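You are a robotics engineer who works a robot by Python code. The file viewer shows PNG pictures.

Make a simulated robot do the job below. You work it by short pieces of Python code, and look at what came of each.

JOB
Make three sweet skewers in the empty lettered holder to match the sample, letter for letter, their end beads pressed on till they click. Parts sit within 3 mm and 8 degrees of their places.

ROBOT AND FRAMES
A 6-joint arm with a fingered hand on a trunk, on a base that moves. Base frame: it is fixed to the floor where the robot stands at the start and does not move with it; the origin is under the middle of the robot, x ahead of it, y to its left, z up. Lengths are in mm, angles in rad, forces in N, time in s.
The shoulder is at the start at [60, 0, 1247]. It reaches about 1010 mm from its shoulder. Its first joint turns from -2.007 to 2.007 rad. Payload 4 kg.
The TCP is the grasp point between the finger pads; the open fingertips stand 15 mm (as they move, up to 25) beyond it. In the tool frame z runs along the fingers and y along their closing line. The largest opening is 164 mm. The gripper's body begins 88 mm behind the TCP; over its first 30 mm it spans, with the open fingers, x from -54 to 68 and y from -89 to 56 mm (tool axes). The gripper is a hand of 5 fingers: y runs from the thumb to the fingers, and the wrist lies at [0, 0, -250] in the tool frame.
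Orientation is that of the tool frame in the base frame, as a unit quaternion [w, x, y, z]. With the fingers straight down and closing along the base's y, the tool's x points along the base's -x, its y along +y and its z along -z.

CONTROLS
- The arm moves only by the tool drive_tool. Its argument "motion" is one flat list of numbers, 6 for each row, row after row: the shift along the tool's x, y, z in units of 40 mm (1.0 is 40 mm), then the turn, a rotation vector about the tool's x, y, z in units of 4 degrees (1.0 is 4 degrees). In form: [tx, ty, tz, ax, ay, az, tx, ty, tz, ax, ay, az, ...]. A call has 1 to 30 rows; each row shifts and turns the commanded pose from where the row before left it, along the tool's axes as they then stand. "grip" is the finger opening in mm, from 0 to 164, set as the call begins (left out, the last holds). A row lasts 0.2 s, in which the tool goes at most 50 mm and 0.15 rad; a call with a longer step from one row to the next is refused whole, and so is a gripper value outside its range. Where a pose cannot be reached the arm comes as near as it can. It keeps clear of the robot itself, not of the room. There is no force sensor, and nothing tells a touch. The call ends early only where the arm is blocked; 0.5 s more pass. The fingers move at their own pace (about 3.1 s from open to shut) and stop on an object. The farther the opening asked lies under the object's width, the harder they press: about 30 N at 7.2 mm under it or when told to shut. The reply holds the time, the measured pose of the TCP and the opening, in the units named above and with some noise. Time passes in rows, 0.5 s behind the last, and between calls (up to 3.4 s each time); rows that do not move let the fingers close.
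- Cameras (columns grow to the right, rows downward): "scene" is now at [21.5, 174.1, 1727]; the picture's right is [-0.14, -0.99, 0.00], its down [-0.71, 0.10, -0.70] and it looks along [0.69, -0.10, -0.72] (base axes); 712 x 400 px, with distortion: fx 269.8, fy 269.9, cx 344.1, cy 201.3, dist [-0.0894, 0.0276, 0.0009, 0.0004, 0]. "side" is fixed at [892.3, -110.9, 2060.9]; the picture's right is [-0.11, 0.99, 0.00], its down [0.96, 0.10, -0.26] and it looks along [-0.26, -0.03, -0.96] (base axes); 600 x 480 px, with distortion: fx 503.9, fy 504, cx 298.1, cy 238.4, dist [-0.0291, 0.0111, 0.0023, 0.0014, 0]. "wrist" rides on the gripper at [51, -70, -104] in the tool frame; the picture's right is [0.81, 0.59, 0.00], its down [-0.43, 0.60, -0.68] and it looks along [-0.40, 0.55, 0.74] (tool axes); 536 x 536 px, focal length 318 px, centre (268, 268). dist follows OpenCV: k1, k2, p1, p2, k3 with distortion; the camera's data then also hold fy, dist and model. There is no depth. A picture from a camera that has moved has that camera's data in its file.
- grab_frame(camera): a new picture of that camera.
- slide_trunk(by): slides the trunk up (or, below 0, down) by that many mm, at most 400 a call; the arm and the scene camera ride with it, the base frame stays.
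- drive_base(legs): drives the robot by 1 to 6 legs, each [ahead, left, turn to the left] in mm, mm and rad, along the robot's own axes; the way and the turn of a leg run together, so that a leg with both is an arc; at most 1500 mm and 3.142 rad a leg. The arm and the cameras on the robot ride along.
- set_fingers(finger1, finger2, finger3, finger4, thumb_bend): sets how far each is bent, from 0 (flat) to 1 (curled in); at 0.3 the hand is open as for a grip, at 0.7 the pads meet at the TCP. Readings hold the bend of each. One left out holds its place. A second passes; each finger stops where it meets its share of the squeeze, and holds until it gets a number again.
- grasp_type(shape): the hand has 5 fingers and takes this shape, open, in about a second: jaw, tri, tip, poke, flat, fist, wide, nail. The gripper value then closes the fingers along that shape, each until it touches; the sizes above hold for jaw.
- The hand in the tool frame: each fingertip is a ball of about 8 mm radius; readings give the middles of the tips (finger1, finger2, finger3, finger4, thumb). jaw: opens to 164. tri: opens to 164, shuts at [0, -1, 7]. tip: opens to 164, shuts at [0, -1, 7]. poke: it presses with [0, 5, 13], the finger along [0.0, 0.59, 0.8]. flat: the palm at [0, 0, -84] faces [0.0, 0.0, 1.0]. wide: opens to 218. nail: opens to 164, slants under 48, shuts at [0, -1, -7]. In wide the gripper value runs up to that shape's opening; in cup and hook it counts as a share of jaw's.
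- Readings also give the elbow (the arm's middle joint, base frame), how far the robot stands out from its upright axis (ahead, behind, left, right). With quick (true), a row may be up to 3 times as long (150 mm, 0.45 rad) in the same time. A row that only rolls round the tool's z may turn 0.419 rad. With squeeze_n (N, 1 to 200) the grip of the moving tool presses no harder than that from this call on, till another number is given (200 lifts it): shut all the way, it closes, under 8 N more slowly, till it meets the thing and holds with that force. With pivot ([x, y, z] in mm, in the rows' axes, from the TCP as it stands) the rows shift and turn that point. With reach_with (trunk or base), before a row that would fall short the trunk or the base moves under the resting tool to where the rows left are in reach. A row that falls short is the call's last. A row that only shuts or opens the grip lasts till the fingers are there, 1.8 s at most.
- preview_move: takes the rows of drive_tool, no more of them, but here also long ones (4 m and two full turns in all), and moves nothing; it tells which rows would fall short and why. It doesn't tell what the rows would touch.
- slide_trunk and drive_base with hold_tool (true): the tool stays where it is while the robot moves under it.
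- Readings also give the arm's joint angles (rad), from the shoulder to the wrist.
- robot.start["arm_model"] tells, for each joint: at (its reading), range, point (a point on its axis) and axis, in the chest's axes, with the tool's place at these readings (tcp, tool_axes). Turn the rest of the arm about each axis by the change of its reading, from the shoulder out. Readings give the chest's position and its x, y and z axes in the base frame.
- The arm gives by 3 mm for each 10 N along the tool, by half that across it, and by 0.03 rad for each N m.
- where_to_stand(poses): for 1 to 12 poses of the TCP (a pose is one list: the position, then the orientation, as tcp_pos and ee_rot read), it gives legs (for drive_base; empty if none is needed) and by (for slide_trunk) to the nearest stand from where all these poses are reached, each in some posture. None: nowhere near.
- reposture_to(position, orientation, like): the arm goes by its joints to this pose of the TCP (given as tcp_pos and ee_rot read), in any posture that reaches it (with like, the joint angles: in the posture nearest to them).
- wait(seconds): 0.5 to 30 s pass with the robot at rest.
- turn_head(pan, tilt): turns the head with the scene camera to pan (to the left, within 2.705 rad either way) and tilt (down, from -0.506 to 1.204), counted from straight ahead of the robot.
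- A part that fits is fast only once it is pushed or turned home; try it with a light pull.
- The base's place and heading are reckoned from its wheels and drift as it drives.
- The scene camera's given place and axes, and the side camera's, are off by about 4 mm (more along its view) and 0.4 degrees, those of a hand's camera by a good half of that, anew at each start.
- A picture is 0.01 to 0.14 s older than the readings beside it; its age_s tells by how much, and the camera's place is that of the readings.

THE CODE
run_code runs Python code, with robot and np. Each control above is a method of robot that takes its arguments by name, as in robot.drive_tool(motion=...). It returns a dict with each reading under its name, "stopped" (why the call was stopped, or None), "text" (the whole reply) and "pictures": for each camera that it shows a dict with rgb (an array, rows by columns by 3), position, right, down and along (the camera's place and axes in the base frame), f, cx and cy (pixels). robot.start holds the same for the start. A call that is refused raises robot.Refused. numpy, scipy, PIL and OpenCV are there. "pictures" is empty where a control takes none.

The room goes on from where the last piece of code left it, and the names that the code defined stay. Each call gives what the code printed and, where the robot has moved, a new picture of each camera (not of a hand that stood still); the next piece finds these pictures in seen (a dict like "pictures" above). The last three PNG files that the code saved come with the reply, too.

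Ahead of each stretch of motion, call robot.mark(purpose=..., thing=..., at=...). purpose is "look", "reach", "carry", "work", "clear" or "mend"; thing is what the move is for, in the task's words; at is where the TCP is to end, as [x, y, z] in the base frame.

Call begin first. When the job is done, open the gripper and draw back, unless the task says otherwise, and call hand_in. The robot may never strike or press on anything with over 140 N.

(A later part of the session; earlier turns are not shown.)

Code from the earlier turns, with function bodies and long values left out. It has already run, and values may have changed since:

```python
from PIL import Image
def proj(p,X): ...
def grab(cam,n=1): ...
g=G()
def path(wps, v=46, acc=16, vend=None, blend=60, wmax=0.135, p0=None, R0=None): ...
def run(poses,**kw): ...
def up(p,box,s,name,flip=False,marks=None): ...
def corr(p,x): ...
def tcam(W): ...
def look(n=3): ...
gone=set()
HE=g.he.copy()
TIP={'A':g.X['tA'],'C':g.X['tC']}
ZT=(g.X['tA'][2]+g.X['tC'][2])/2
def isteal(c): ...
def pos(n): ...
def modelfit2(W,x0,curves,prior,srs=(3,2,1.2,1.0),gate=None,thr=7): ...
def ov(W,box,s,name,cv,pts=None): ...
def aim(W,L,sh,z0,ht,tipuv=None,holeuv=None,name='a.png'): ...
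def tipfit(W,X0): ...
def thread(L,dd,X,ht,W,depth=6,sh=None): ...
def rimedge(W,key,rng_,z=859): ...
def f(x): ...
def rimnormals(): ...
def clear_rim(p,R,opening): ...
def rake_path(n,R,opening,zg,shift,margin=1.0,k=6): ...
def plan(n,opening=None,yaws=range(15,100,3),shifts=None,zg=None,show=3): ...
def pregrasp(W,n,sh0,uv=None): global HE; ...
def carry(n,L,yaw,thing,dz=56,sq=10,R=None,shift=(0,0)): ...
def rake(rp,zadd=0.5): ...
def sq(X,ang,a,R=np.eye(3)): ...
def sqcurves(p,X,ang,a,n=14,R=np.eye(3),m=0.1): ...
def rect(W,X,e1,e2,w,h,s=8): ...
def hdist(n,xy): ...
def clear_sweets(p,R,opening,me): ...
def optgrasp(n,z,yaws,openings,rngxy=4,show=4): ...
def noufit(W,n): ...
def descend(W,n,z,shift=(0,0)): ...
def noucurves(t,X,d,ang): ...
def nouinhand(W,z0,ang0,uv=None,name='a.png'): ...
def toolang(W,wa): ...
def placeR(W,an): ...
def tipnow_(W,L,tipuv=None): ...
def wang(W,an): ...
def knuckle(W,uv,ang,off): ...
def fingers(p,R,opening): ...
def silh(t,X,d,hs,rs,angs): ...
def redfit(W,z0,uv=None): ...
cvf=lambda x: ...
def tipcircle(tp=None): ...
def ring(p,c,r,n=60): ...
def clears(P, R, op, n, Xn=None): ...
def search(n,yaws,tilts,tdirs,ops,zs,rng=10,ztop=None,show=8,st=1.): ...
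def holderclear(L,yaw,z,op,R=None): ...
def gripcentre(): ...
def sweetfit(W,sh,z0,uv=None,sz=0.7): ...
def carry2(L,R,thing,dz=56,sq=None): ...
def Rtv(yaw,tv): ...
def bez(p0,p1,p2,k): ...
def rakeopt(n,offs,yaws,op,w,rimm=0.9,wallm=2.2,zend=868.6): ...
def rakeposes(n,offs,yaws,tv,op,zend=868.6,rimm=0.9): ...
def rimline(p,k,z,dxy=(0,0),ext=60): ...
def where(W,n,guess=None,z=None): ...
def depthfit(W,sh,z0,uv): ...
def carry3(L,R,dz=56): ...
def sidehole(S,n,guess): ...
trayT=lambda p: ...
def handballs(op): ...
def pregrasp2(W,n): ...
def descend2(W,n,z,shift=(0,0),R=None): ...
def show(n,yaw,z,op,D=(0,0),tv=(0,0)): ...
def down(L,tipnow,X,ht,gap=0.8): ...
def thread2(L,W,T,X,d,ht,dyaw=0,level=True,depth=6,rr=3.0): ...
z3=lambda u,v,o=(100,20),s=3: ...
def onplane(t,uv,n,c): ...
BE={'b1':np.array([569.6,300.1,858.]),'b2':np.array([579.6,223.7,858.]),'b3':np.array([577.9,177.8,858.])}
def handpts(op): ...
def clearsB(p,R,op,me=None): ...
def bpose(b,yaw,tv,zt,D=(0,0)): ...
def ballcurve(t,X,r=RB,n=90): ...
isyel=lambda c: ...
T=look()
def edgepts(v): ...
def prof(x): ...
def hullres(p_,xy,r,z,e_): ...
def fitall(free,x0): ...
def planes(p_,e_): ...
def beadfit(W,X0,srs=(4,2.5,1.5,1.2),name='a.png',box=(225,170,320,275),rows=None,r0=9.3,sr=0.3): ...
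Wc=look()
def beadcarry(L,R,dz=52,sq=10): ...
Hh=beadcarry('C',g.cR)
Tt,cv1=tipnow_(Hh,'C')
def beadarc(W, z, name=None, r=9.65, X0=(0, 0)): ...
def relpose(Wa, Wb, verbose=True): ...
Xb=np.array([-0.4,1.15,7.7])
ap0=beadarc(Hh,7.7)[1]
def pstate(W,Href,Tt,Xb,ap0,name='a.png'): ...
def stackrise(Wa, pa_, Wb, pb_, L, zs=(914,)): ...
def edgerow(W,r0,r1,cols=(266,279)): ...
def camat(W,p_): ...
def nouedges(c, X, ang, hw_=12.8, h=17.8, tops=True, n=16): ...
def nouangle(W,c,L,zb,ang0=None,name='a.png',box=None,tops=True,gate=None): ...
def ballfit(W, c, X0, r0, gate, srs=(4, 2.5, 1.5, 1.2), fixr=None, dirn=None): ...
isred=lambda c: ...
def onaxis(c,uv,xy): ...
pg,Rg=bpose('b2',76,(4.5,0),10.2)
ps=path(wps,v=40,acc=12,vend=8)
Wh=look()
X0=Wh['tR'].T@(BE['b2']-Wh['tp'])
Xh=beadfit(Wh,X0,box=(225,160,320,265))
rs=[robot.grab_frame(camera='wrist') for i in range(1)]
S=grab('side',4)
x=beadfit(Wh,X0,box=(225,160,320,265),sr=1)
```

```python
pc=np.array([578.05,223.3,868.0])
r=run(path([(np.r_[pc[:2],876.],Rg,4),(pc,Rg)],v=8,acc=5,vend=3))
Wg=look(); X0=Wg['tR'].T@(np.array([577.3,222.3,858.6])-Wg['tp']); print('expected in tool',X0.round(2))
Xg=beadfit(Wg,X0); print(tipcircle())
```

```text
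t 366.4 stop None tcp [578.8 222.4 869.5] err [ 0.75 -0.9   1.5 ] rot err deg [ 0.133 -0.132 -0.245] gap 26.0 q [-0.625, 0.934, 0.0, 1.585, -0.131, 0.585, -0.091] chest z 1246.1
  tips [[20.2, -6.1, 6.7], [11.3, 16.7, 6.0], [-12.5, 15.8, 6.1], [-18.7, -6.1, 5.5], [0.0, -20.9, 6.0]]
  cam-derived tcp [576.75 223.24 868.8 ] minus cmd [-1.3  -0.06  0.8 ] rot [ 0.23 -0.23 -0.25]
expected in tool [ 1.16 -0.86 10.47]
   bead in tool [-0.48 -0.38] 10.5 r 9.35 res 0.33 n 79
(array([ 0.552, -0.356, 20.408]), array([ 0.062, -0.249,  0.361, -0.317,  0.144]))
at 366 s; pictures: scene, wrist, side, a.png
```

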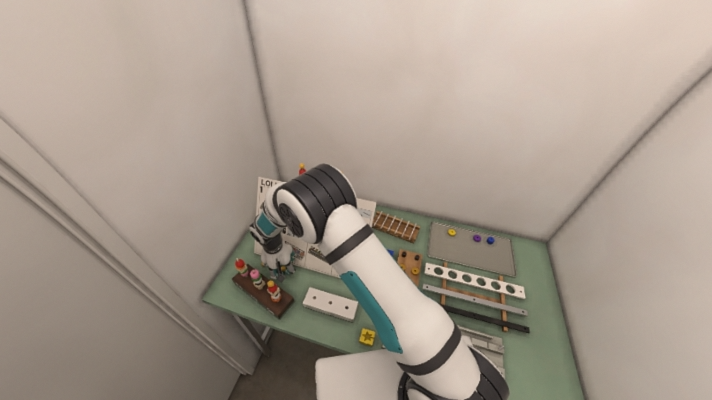

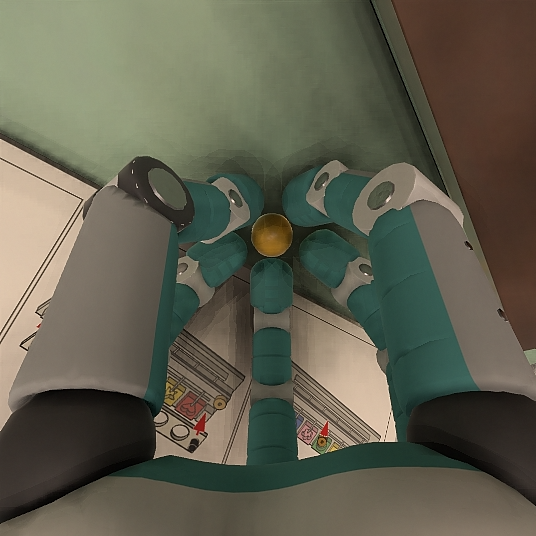

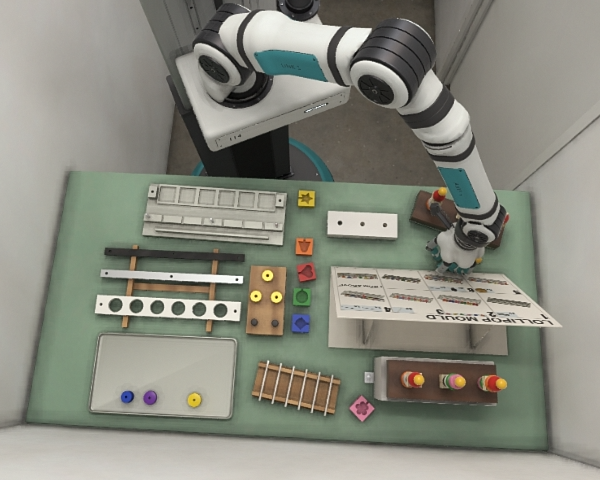

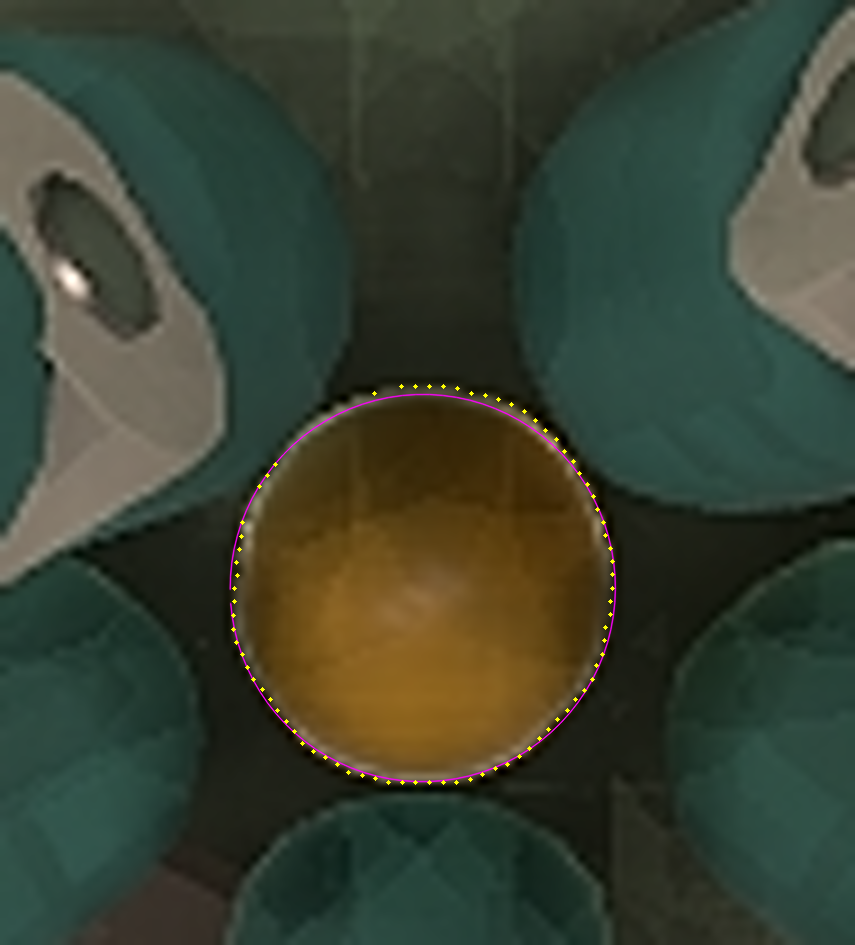

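```python
pn=pc+[0.3,-0.1,-0.7]
r=run([(pn,Rg)]*3,grip=0,squeeze_n=7)
Wg2=look(); print(beadarc(Wg2,9.5,'a.png'),beadarc(Wc,7.7)); print(tipcircle())
```

```text
t 367.9 stop None tcp [578.3 222.9 867.8] err [-0.05 -0.3   0.5 ] rot err deg [ 0.133 -0.132 -0.245] gap 15.0 q [-0.623, 0.932, 0.0, 1.588, -0.131, 0.583, -0.093] chest z 1246.1
  tips [[13.9, -3.6, 6.1], [8.5, 11.4, 6.7], [-8.0, 11.2, 5.5], [-14.3, -4.8, 5.9], [0.3, -14.0, 6.0]]
  cam-derived tcp [576.56 221.82 869.4 ] minus cmd [-1.79 -1.38  2.1 ] rot [ 0.21 -0.24 -0.24]
(array([ 0.158, -1.109,  9.5  ]), array([271.701, 256.83 ])) (array([-0.243,  0.378,  7.7  ]), array([272.975, 262.064]))
(array([-0.171, -0.185, 14.291]), array([ 0.189,  0.18 , -0.474,  0.572, -0.468]))
at 368 s; pictures: scene, wrist, side, a.png
```

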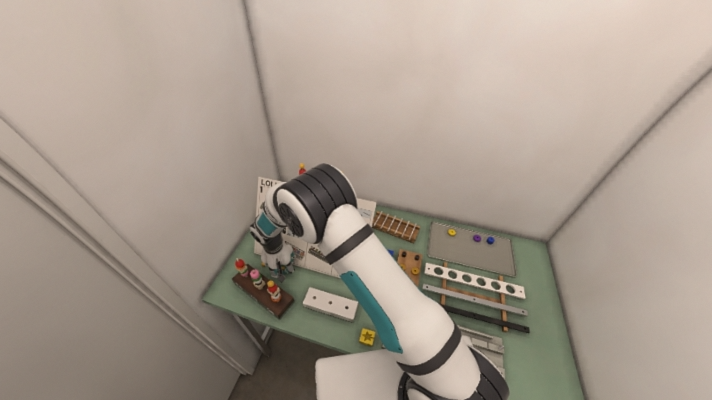

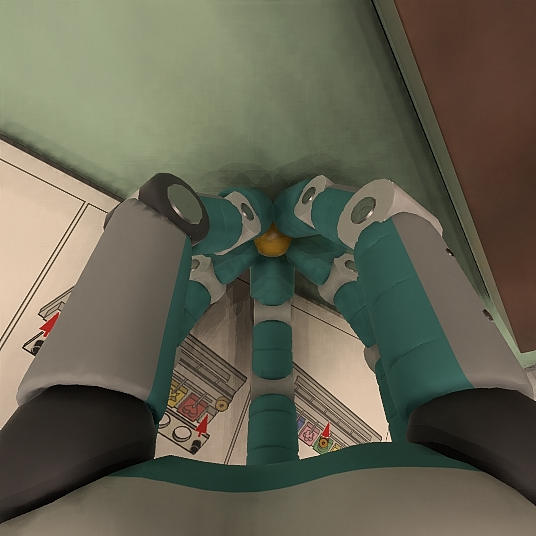

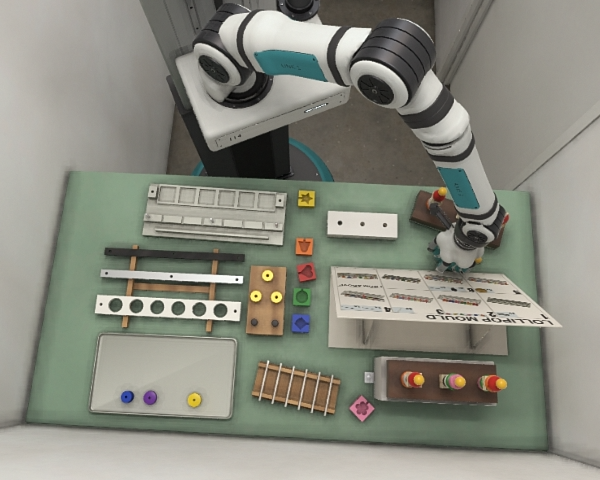

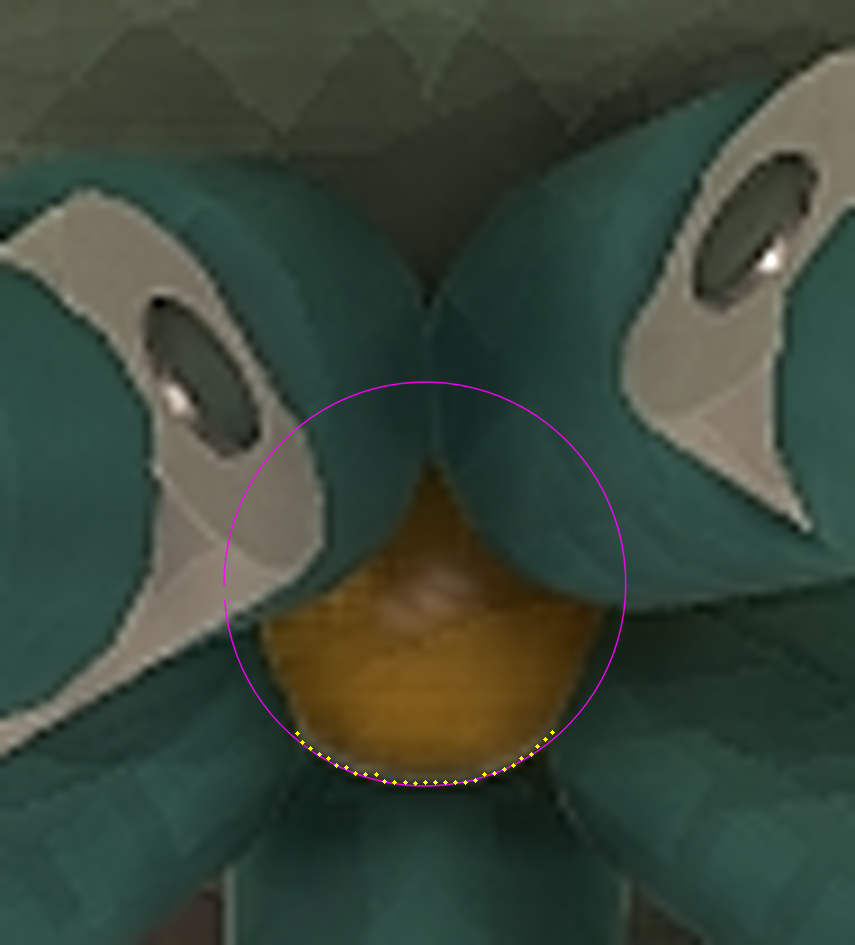

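```python
robot.mark(purpose='carry',thing='end bead onto stick B',at=[float(TIP['B'][0]),float(TIP['B'][1]),1014.])
r=run(path([(pn+[0,0,12],Rg)],v=8,acc=5,vend=8))
Wl=look(); print(beadarc(Wl,11,'a.png')); print(tipcircle())
```

```text
t 368.8 stop None tcp [577.8 222.2 880. ] err [-0.55 -1.    0.7 ] rot err deg [ 0.248 -0.151 -0.255] gap 15.0 q [-0.623, 0.908, 0.0, 1.6, -0.127, 0.597, -0.094] chest z 1246.1
  tips [[13.9, -3.6, 6.1], [8.5, 11.4, 6.7], [-8.0, 11.2, 5.5], [-14.3, -4.8, 5.9], [0.3, -14.0, 6.0]]
  cam-derived tcp [576.66 222.74 880.9 ] minus cmd [-1.69 -0.46  1.6 ] rot [ 0.22 -0.24 -0.23]
(array([-0.563, -0.015, 11.   ]), array([271.782, 256.865]))
(array([-0.171, -0.185, 14.291]), array([ 0.189,  0.18 , -0.474,  0.572, -0.468]))
at 369 s; pictures: scene, wrist, side, a.png
```

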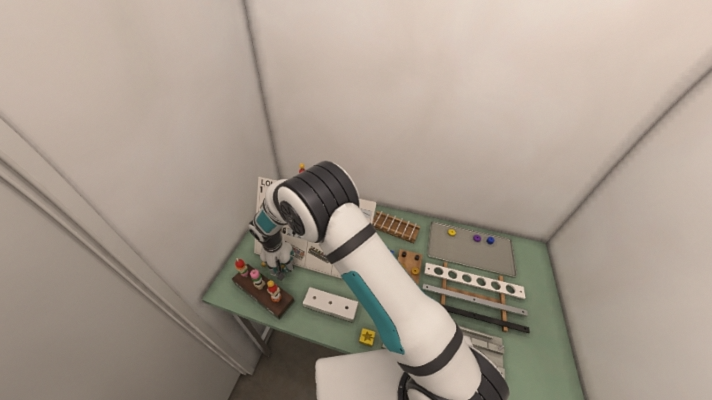

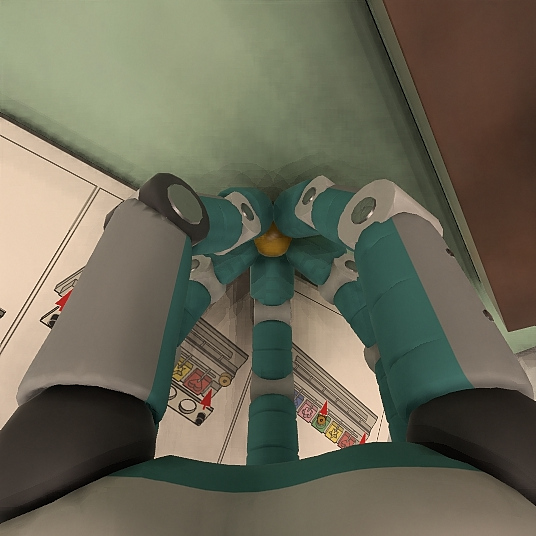

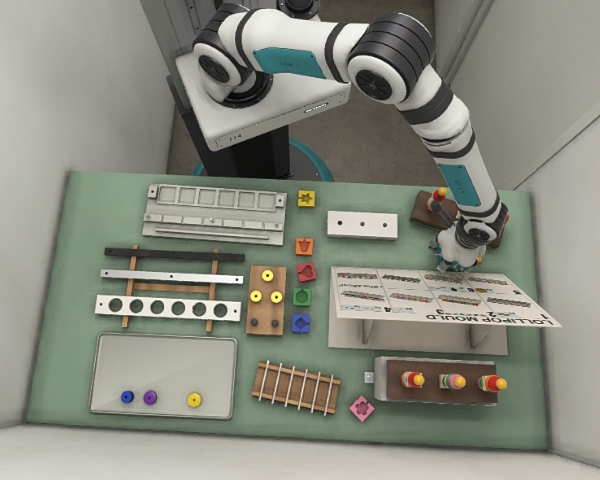

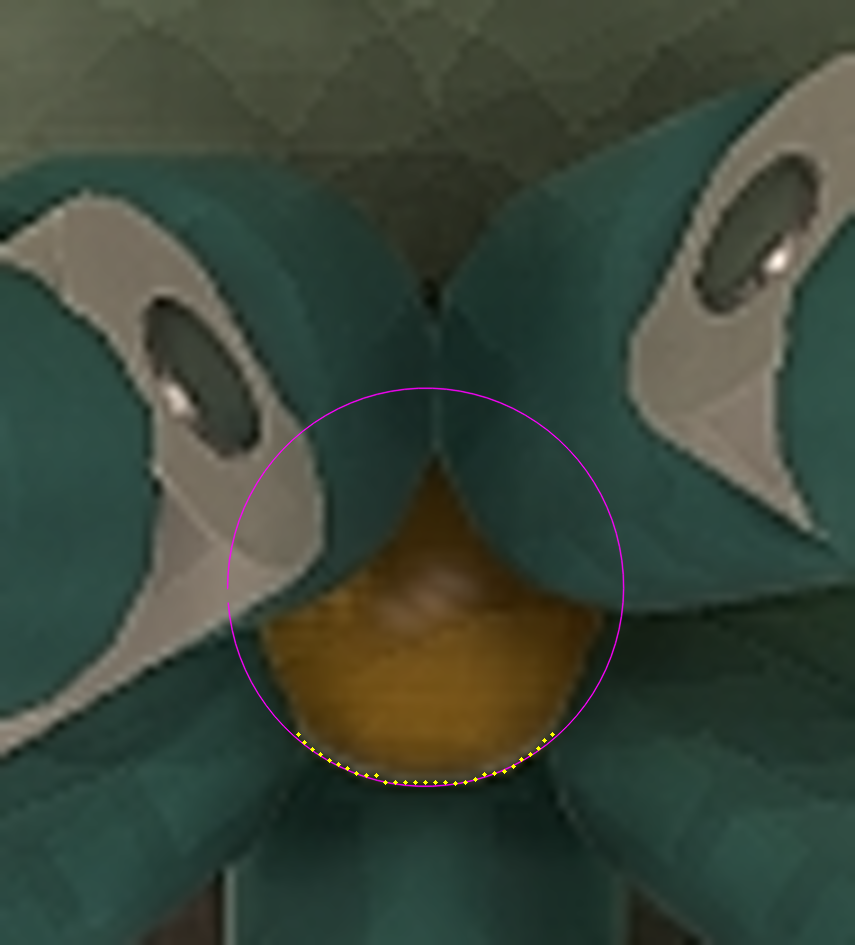

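```python
gone.add('b2')
Tg=TIP['B']+[-0.5,-0.8,0]; Tg[2]=ZT+54
ps=path([(g.cp+[0,0,40],Rg,15),(np.r_[g.cp[:2]+[-2,0],1046],None,45),(Tg,Rg)],v=36,acc=12,vend=12)
print([min(v for k,v in clearsB(p_,R_,14).items() if k!='table') for p_,R_ in ps])
tc=tcam(Wl); print('tip px for C',proj(corr(Hh,HE),TIP['C']),'for B',proj(tc,Rg.T@(TIP['B']-Tg-[0,0,1])))
HhC=Hh
r=run(ps)
Hh=look(); Hh['cz']=g.cp[2]; up(Hh,(200,110,350,290),6,'b.png')
```

```text
[9.4, 9.4, 21.0, 30.3, 43.3, 49.0, 35.5, 29.1, 30.2, 30.6]
tip px for C [271.888 190.007] for B [277.785 181.547]
t 371.3 stop None tcp [ 476.1  244.1 1052.1] err [ 0.989 -0.187 -0.054] rot err deg [ 0.034 -0.005 -0.249] gap 15.0 q [-0.805, 0.555, 0.0, 1.695, -0.098, 0.873, 0.044] chest z 1246.8
  tips [[13.9, -3.6, 6.1], [8.5, 11.4, 6.7], [-8.9, 10.8, 5.9], [-14.3, -4.8, 5.9], [0.3, -14.0, 6.0]]
  cam-derived tcp [ 473.48  243.2  1052.17] minus cmd [-1.63 -1.09  0.02] rot [-0.02 -0.01 -0.25]
at 371 s; pictures: scene, wrist, side, b.png
```

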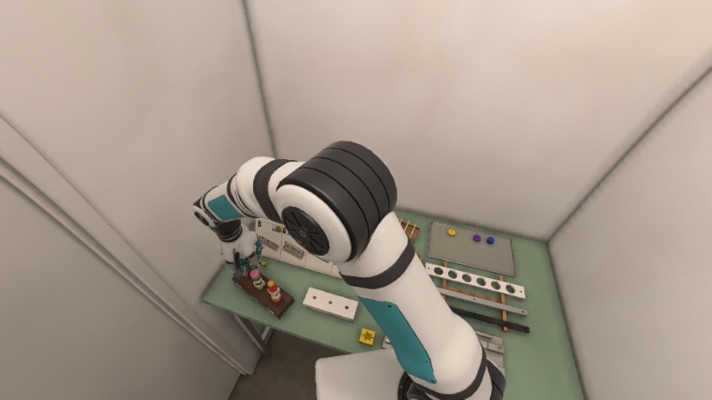

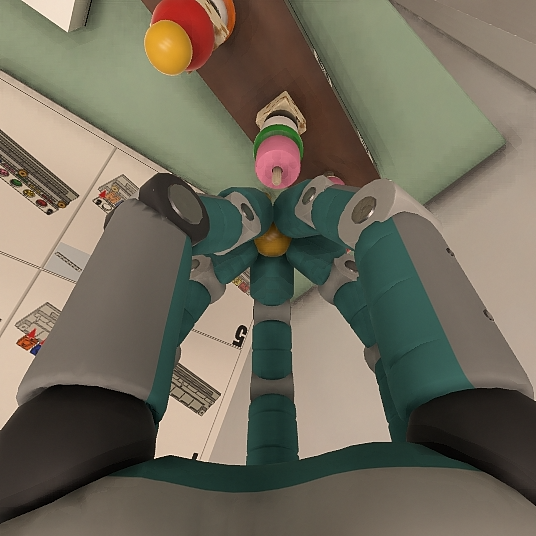

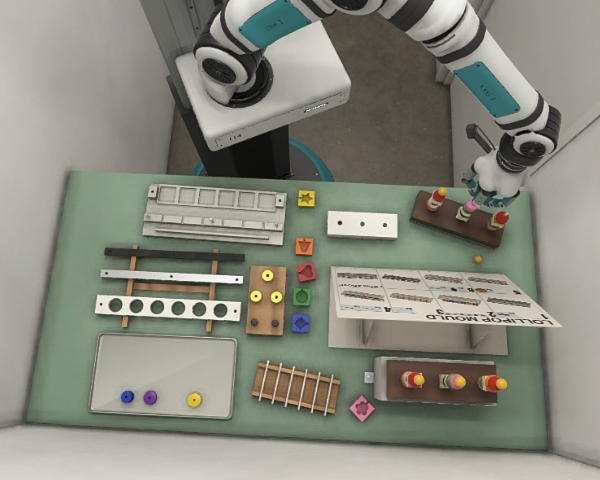

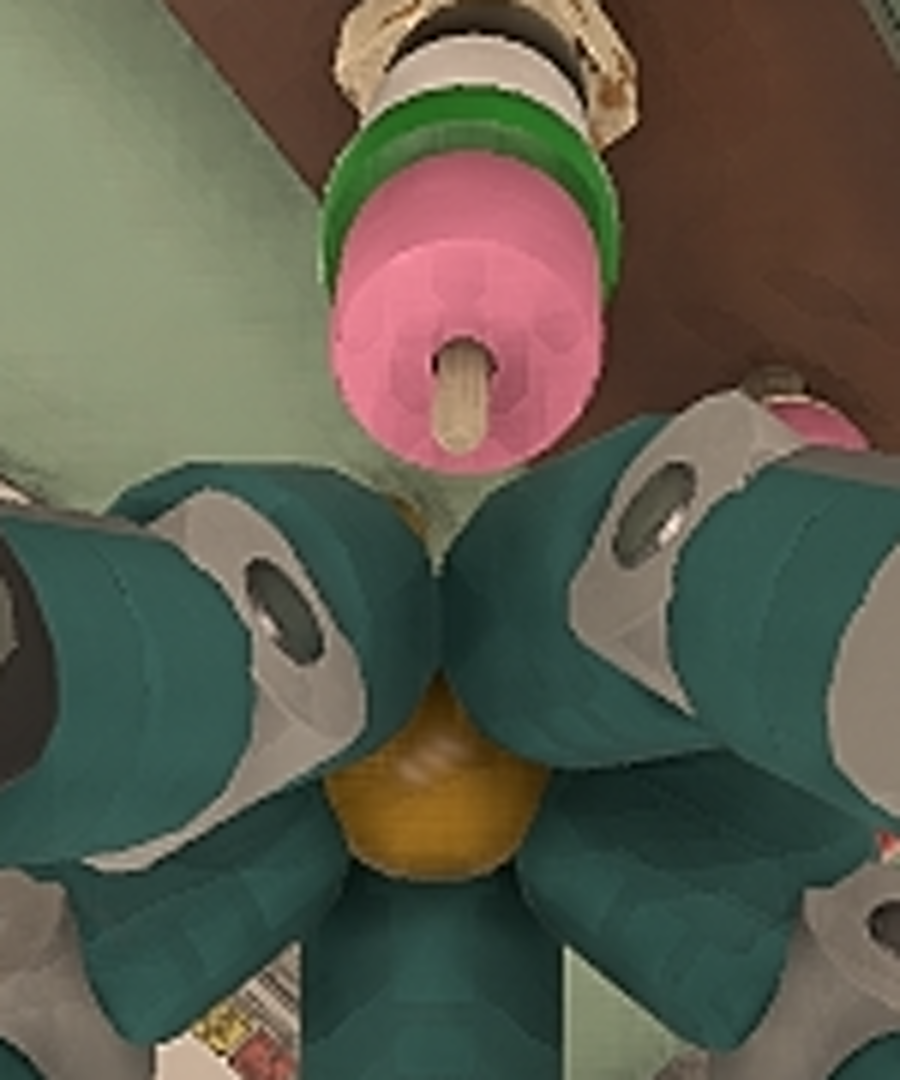

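```python
TtC,XbC,ap0C=Tt,Xb,ap0
Tt,cv=tipnow_(Hh,'B',tipuv=np.array([276.0,182.0])); ov(Hh,(245,150,310,215),12,'b.png',cv)
print('tip',Tt.round(2))
for z in (10,10.7,11.4):
    Xb,ap0=beadarc(Hh,z,'a.png'); dd=Tt-(Hh['tp']+Hh['tR']@Xb+[0,0,-8.6]); print(z,Xb.round(2),ap0.round(2),dd.round(2))
print(tipcircle())
print('C was',XbC,ap0C,(TtC-(HhC['tp']+HhC['tR']@XbC+[0,0,-8.6])).round(2),tipcircle(g.log[-12][2]['fingertips']))
nouangle(Hh,corr(Hh,HE),'B',904.9,name='c.png')
```

```text
tip px [275.94 183.36] shift from guess [ 0.64  0.51  0.01 -0.03] res 0.11 n 35/36
tip [476.18 243.96 998.42]
10 [-0.05 -0.74 10.  ] [271.8  256.82] [  0.73   1.04 -35.14]
10.7 [-0.39 -0.24 10.7 ] [271.81 256.82] [  0.22   0.64 -34.48]
11.4 [-0.73  0.24 11.4 ] [271.79 256.8 ] [ -0.28   0.26 -33.82]
(array([-0.214, -0.11 , 14.333]), array([ 0.205,  0.103, -0.388,  0.513, -0.433]))
C was [-0.4   1.15  7.7 ] [273.82  263.332] [ -0.21  -1.61 -36.15] (array([-0.385,  1.298, 14.163]), array([-0.326,  0.058,  0.202, -0.402,  0.468]))
   nougat B offset [ 0.4 -0.6] angle -12.4 (off by 1.2) res 0.15 n 60
at 371 s; pictures: b.png, a.png, c.png
```

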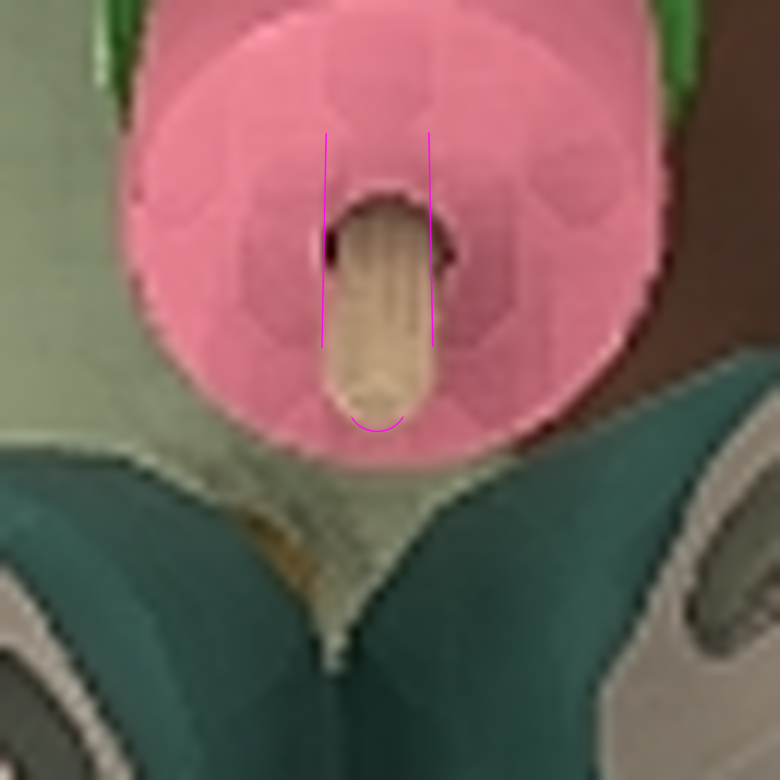

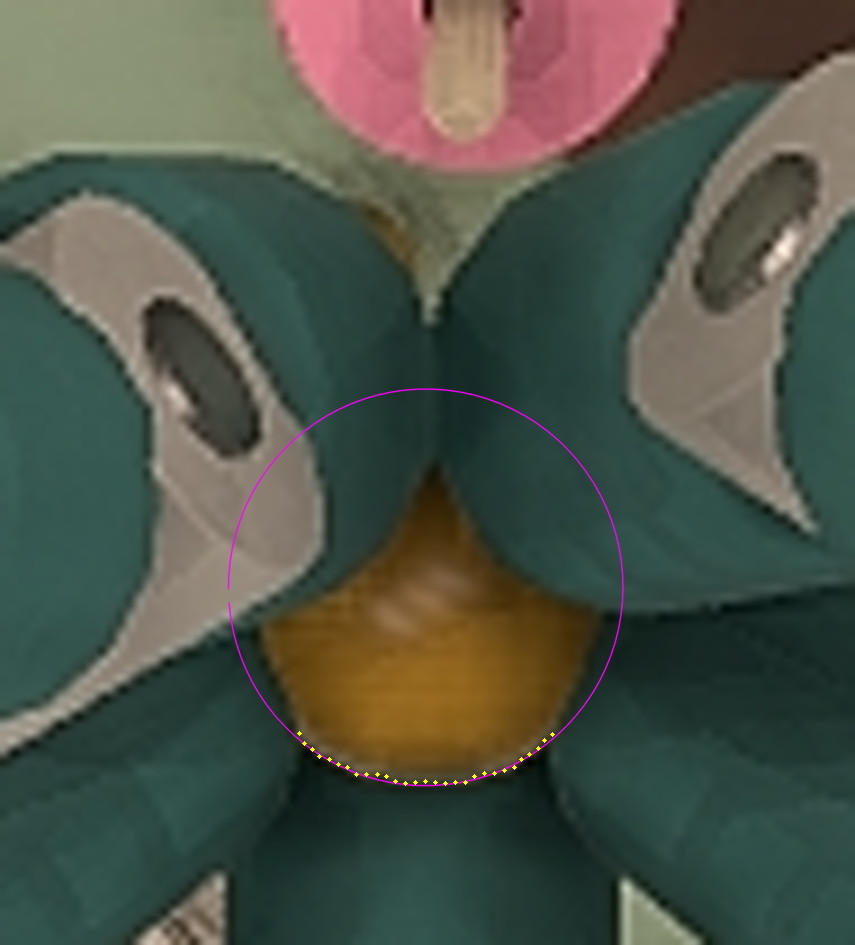

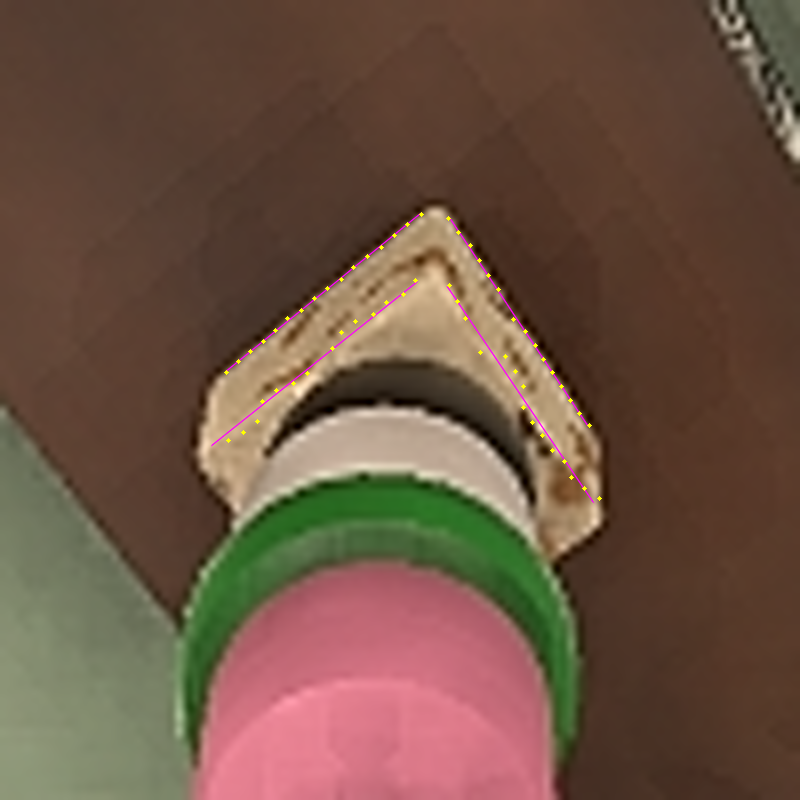

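```python
Xb,ap0=beadarc(Hh,10.7); dd=Tt-(Hh['tp']+Hh['tR']@Xb+[0,0,-8.6])
p1=g.cp+dd+[0,0,-4]; print(p1)
r=run(path([(np.r_[p1[:2],p1[2]+18],Rg,8),(p1,Rg)],v=16,acc=8,vend=1.6))
W1_=look(); p_=pstate(W1_,Hh,Tt,Xb,ap0); nouangle(W1_,camat(W1_,p_),'B',904.9,name='c.png')
```

```text
[ 475.333  244.931 1013.674]
t 373.0 stop None tcp [ 474.4  244.9 1016.2] err [-0.933 -0.031  2.526] rot err deg [ 0.034 -0.005 -0.249] gap 14.9 q [-0.805, 0.616, 0.0, 1.7, -0.101, 0.805, 0.052] chest z 1246.8
  tips [[13.9, -3.6, 6.1], [8.5, 11.4, 6.7], [-8.9, 10.8, 5.9], [-14.3, -4.8, 5.9], [0.3, -14.0, 6.0]]
  cam-derived tcp [ 474.35  245.41 1016.59] minus cmd [-0.98  0.48  2.91] rot [ 0.01  0.15 -0.21]
   hand held up by 2.3 mm (~8 N); bead moved in hand px [-0.1 -0. ] (~-0.0 mm up); bead centre 6.8 mm over the tip xy err [ 0.4 -0.8]
   nougat B offset [ 0.7 -0.3] angle -12.9 (off by 0.7) res 0.16 n 52
at 373 s; pictures: scene, wrist, side, a.png, c.png
```

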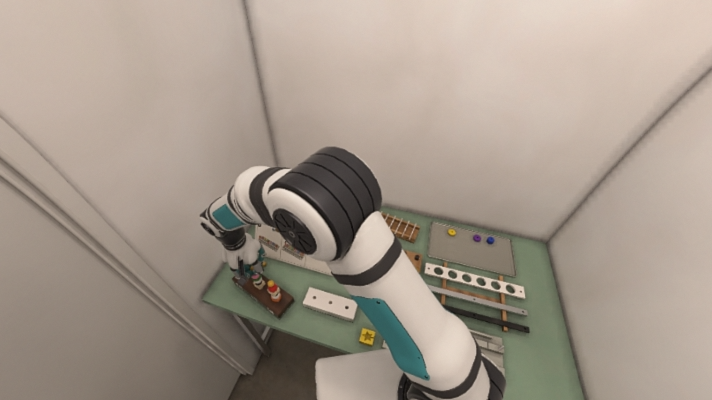

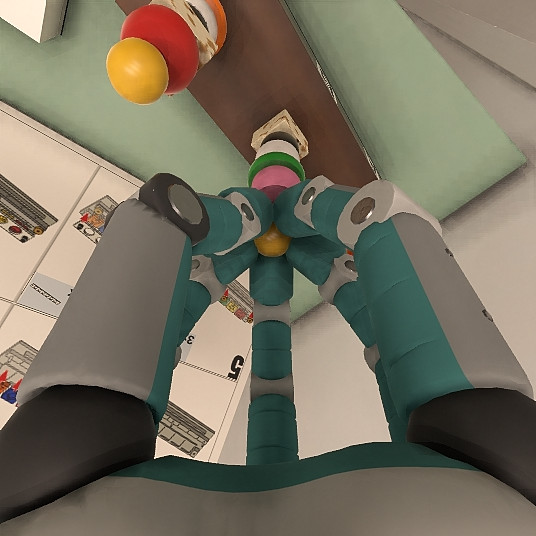

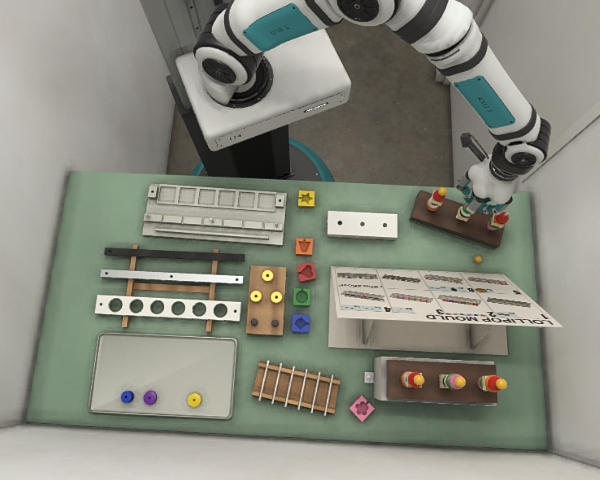

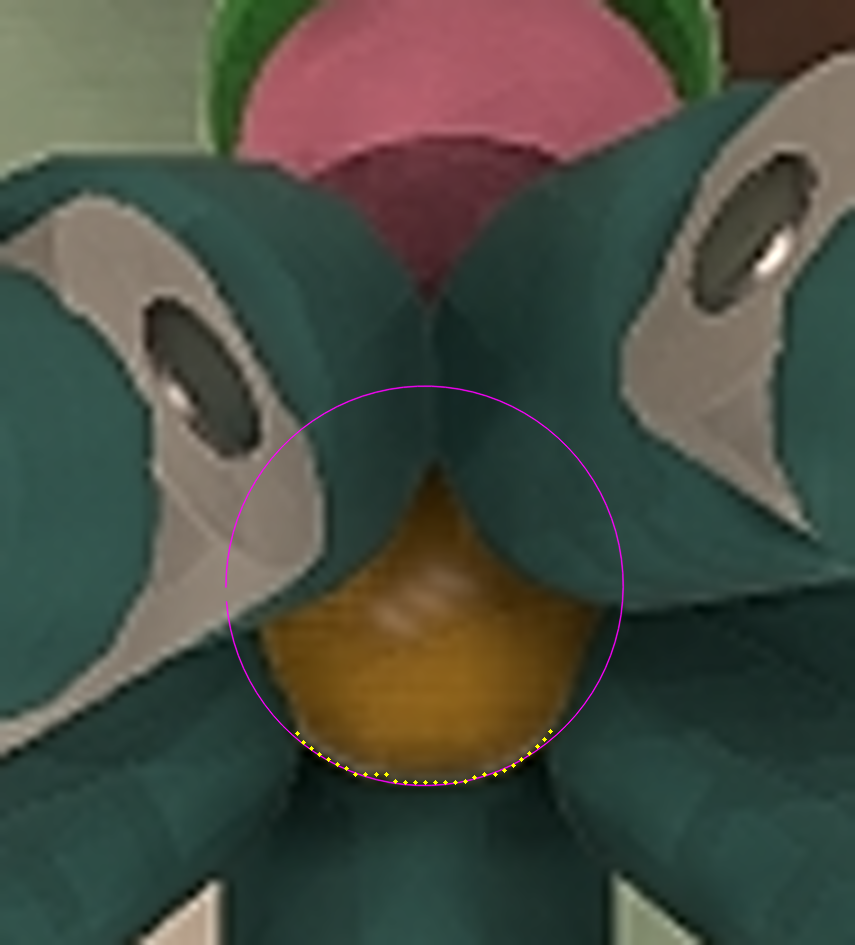

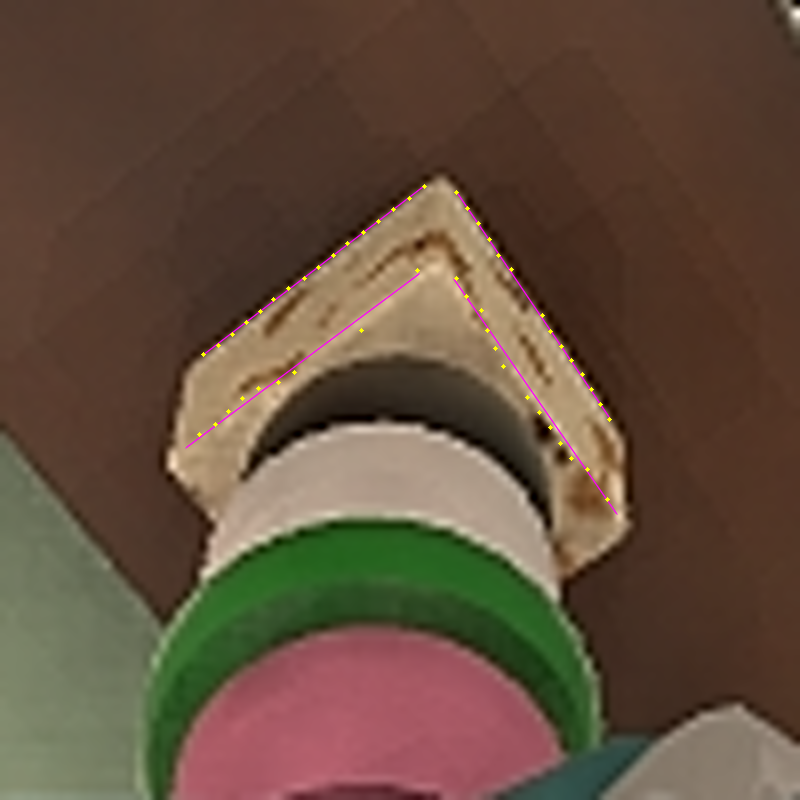

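```python
ispink=lambda c:(c[...,0]>1.35*c[...,1])&(c[...,2]>1.02*c[...,1])
def ringfit(W,c,X0,r,a0,a1,gate=None,name=None,box=(235,130,320,215),srs=(3,2,1.3)):
    az=np.degrees(np.arctan2(*(c['position']-X0)[1::-1])); a=np.radians(az+np.linspace(a0,a1,40))
    cv=lambda x:[proj(c,X0+[x[0],x[1],0]+(r+x[2])*np.c_[np.cos(a),np.sin(a),0*a])]
    x,res,pts=modelfit2(W,[0,0,0],cv,lambda x:np.r_[x[:2]/4,np.repeat(x[2]/0.05,4)],srs=srs,gate=gate,thr=6)
    if name: ov(W,box,10,name,cv(x),pts)
    return (X0[:2]+x[:2]).round(2),round(res,2),len(pts)
nt=lambda a,b,e:~isteal(a)&~isteal(b)
W1b=look(); pb=relpose(Hh,W1b)
for nm,V,c in [('hover',Hh,corr(Hh,HE)),('now',W1b,camat(W1b,pb))]:
    print(nm,'pink bottom',ringfit(V,c,np.r_[Tt[:2],964.9],12.6,-55,55,nt,nm+'1.png',box=(235,115,320,215)),'green bottom',ringfit(V,c,np.r_[Tt[:2],955.0],15,-60,60,nt,nm+'2.png',box=(235,115,320,215)))
Image.fromarray(np.hstack([np.array(Image.open(n+'.png')) for n in ['hover1','now1']])).save('a.png')
Image.fromarray(np.hstack([np.array(Image.open(n+'.png')) for n in ['hover2','now2']])).save('b.png')
S=grab('side',4); up(S,(420,150,530,260),8,'c.png')
```

```text
cam-derived tcp [ 474.35  245.41 1016.59] minus cmd [-0.98  0.48  2.91] rot [ 0.01  0.15 -0.21]
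   picture tcp [ 475.72  244.16 1015.9 ] minus cmd [ 0.39 -0.77  2.23] sd [0.1  0.22 0.23] n 104 res 0.11
hover pink bottom (array([476.8 , 244.69]), 0.11, 40) green bottom (array([477.2, 244.3]), 0.14, 39)
now pink bottom (array([477.24, 244.95]), 0.13, 40) green bottom (array([477.61, 244.69]), 0.1, 40)
at 373 s; pictures: a.png, b.png, c.png
```

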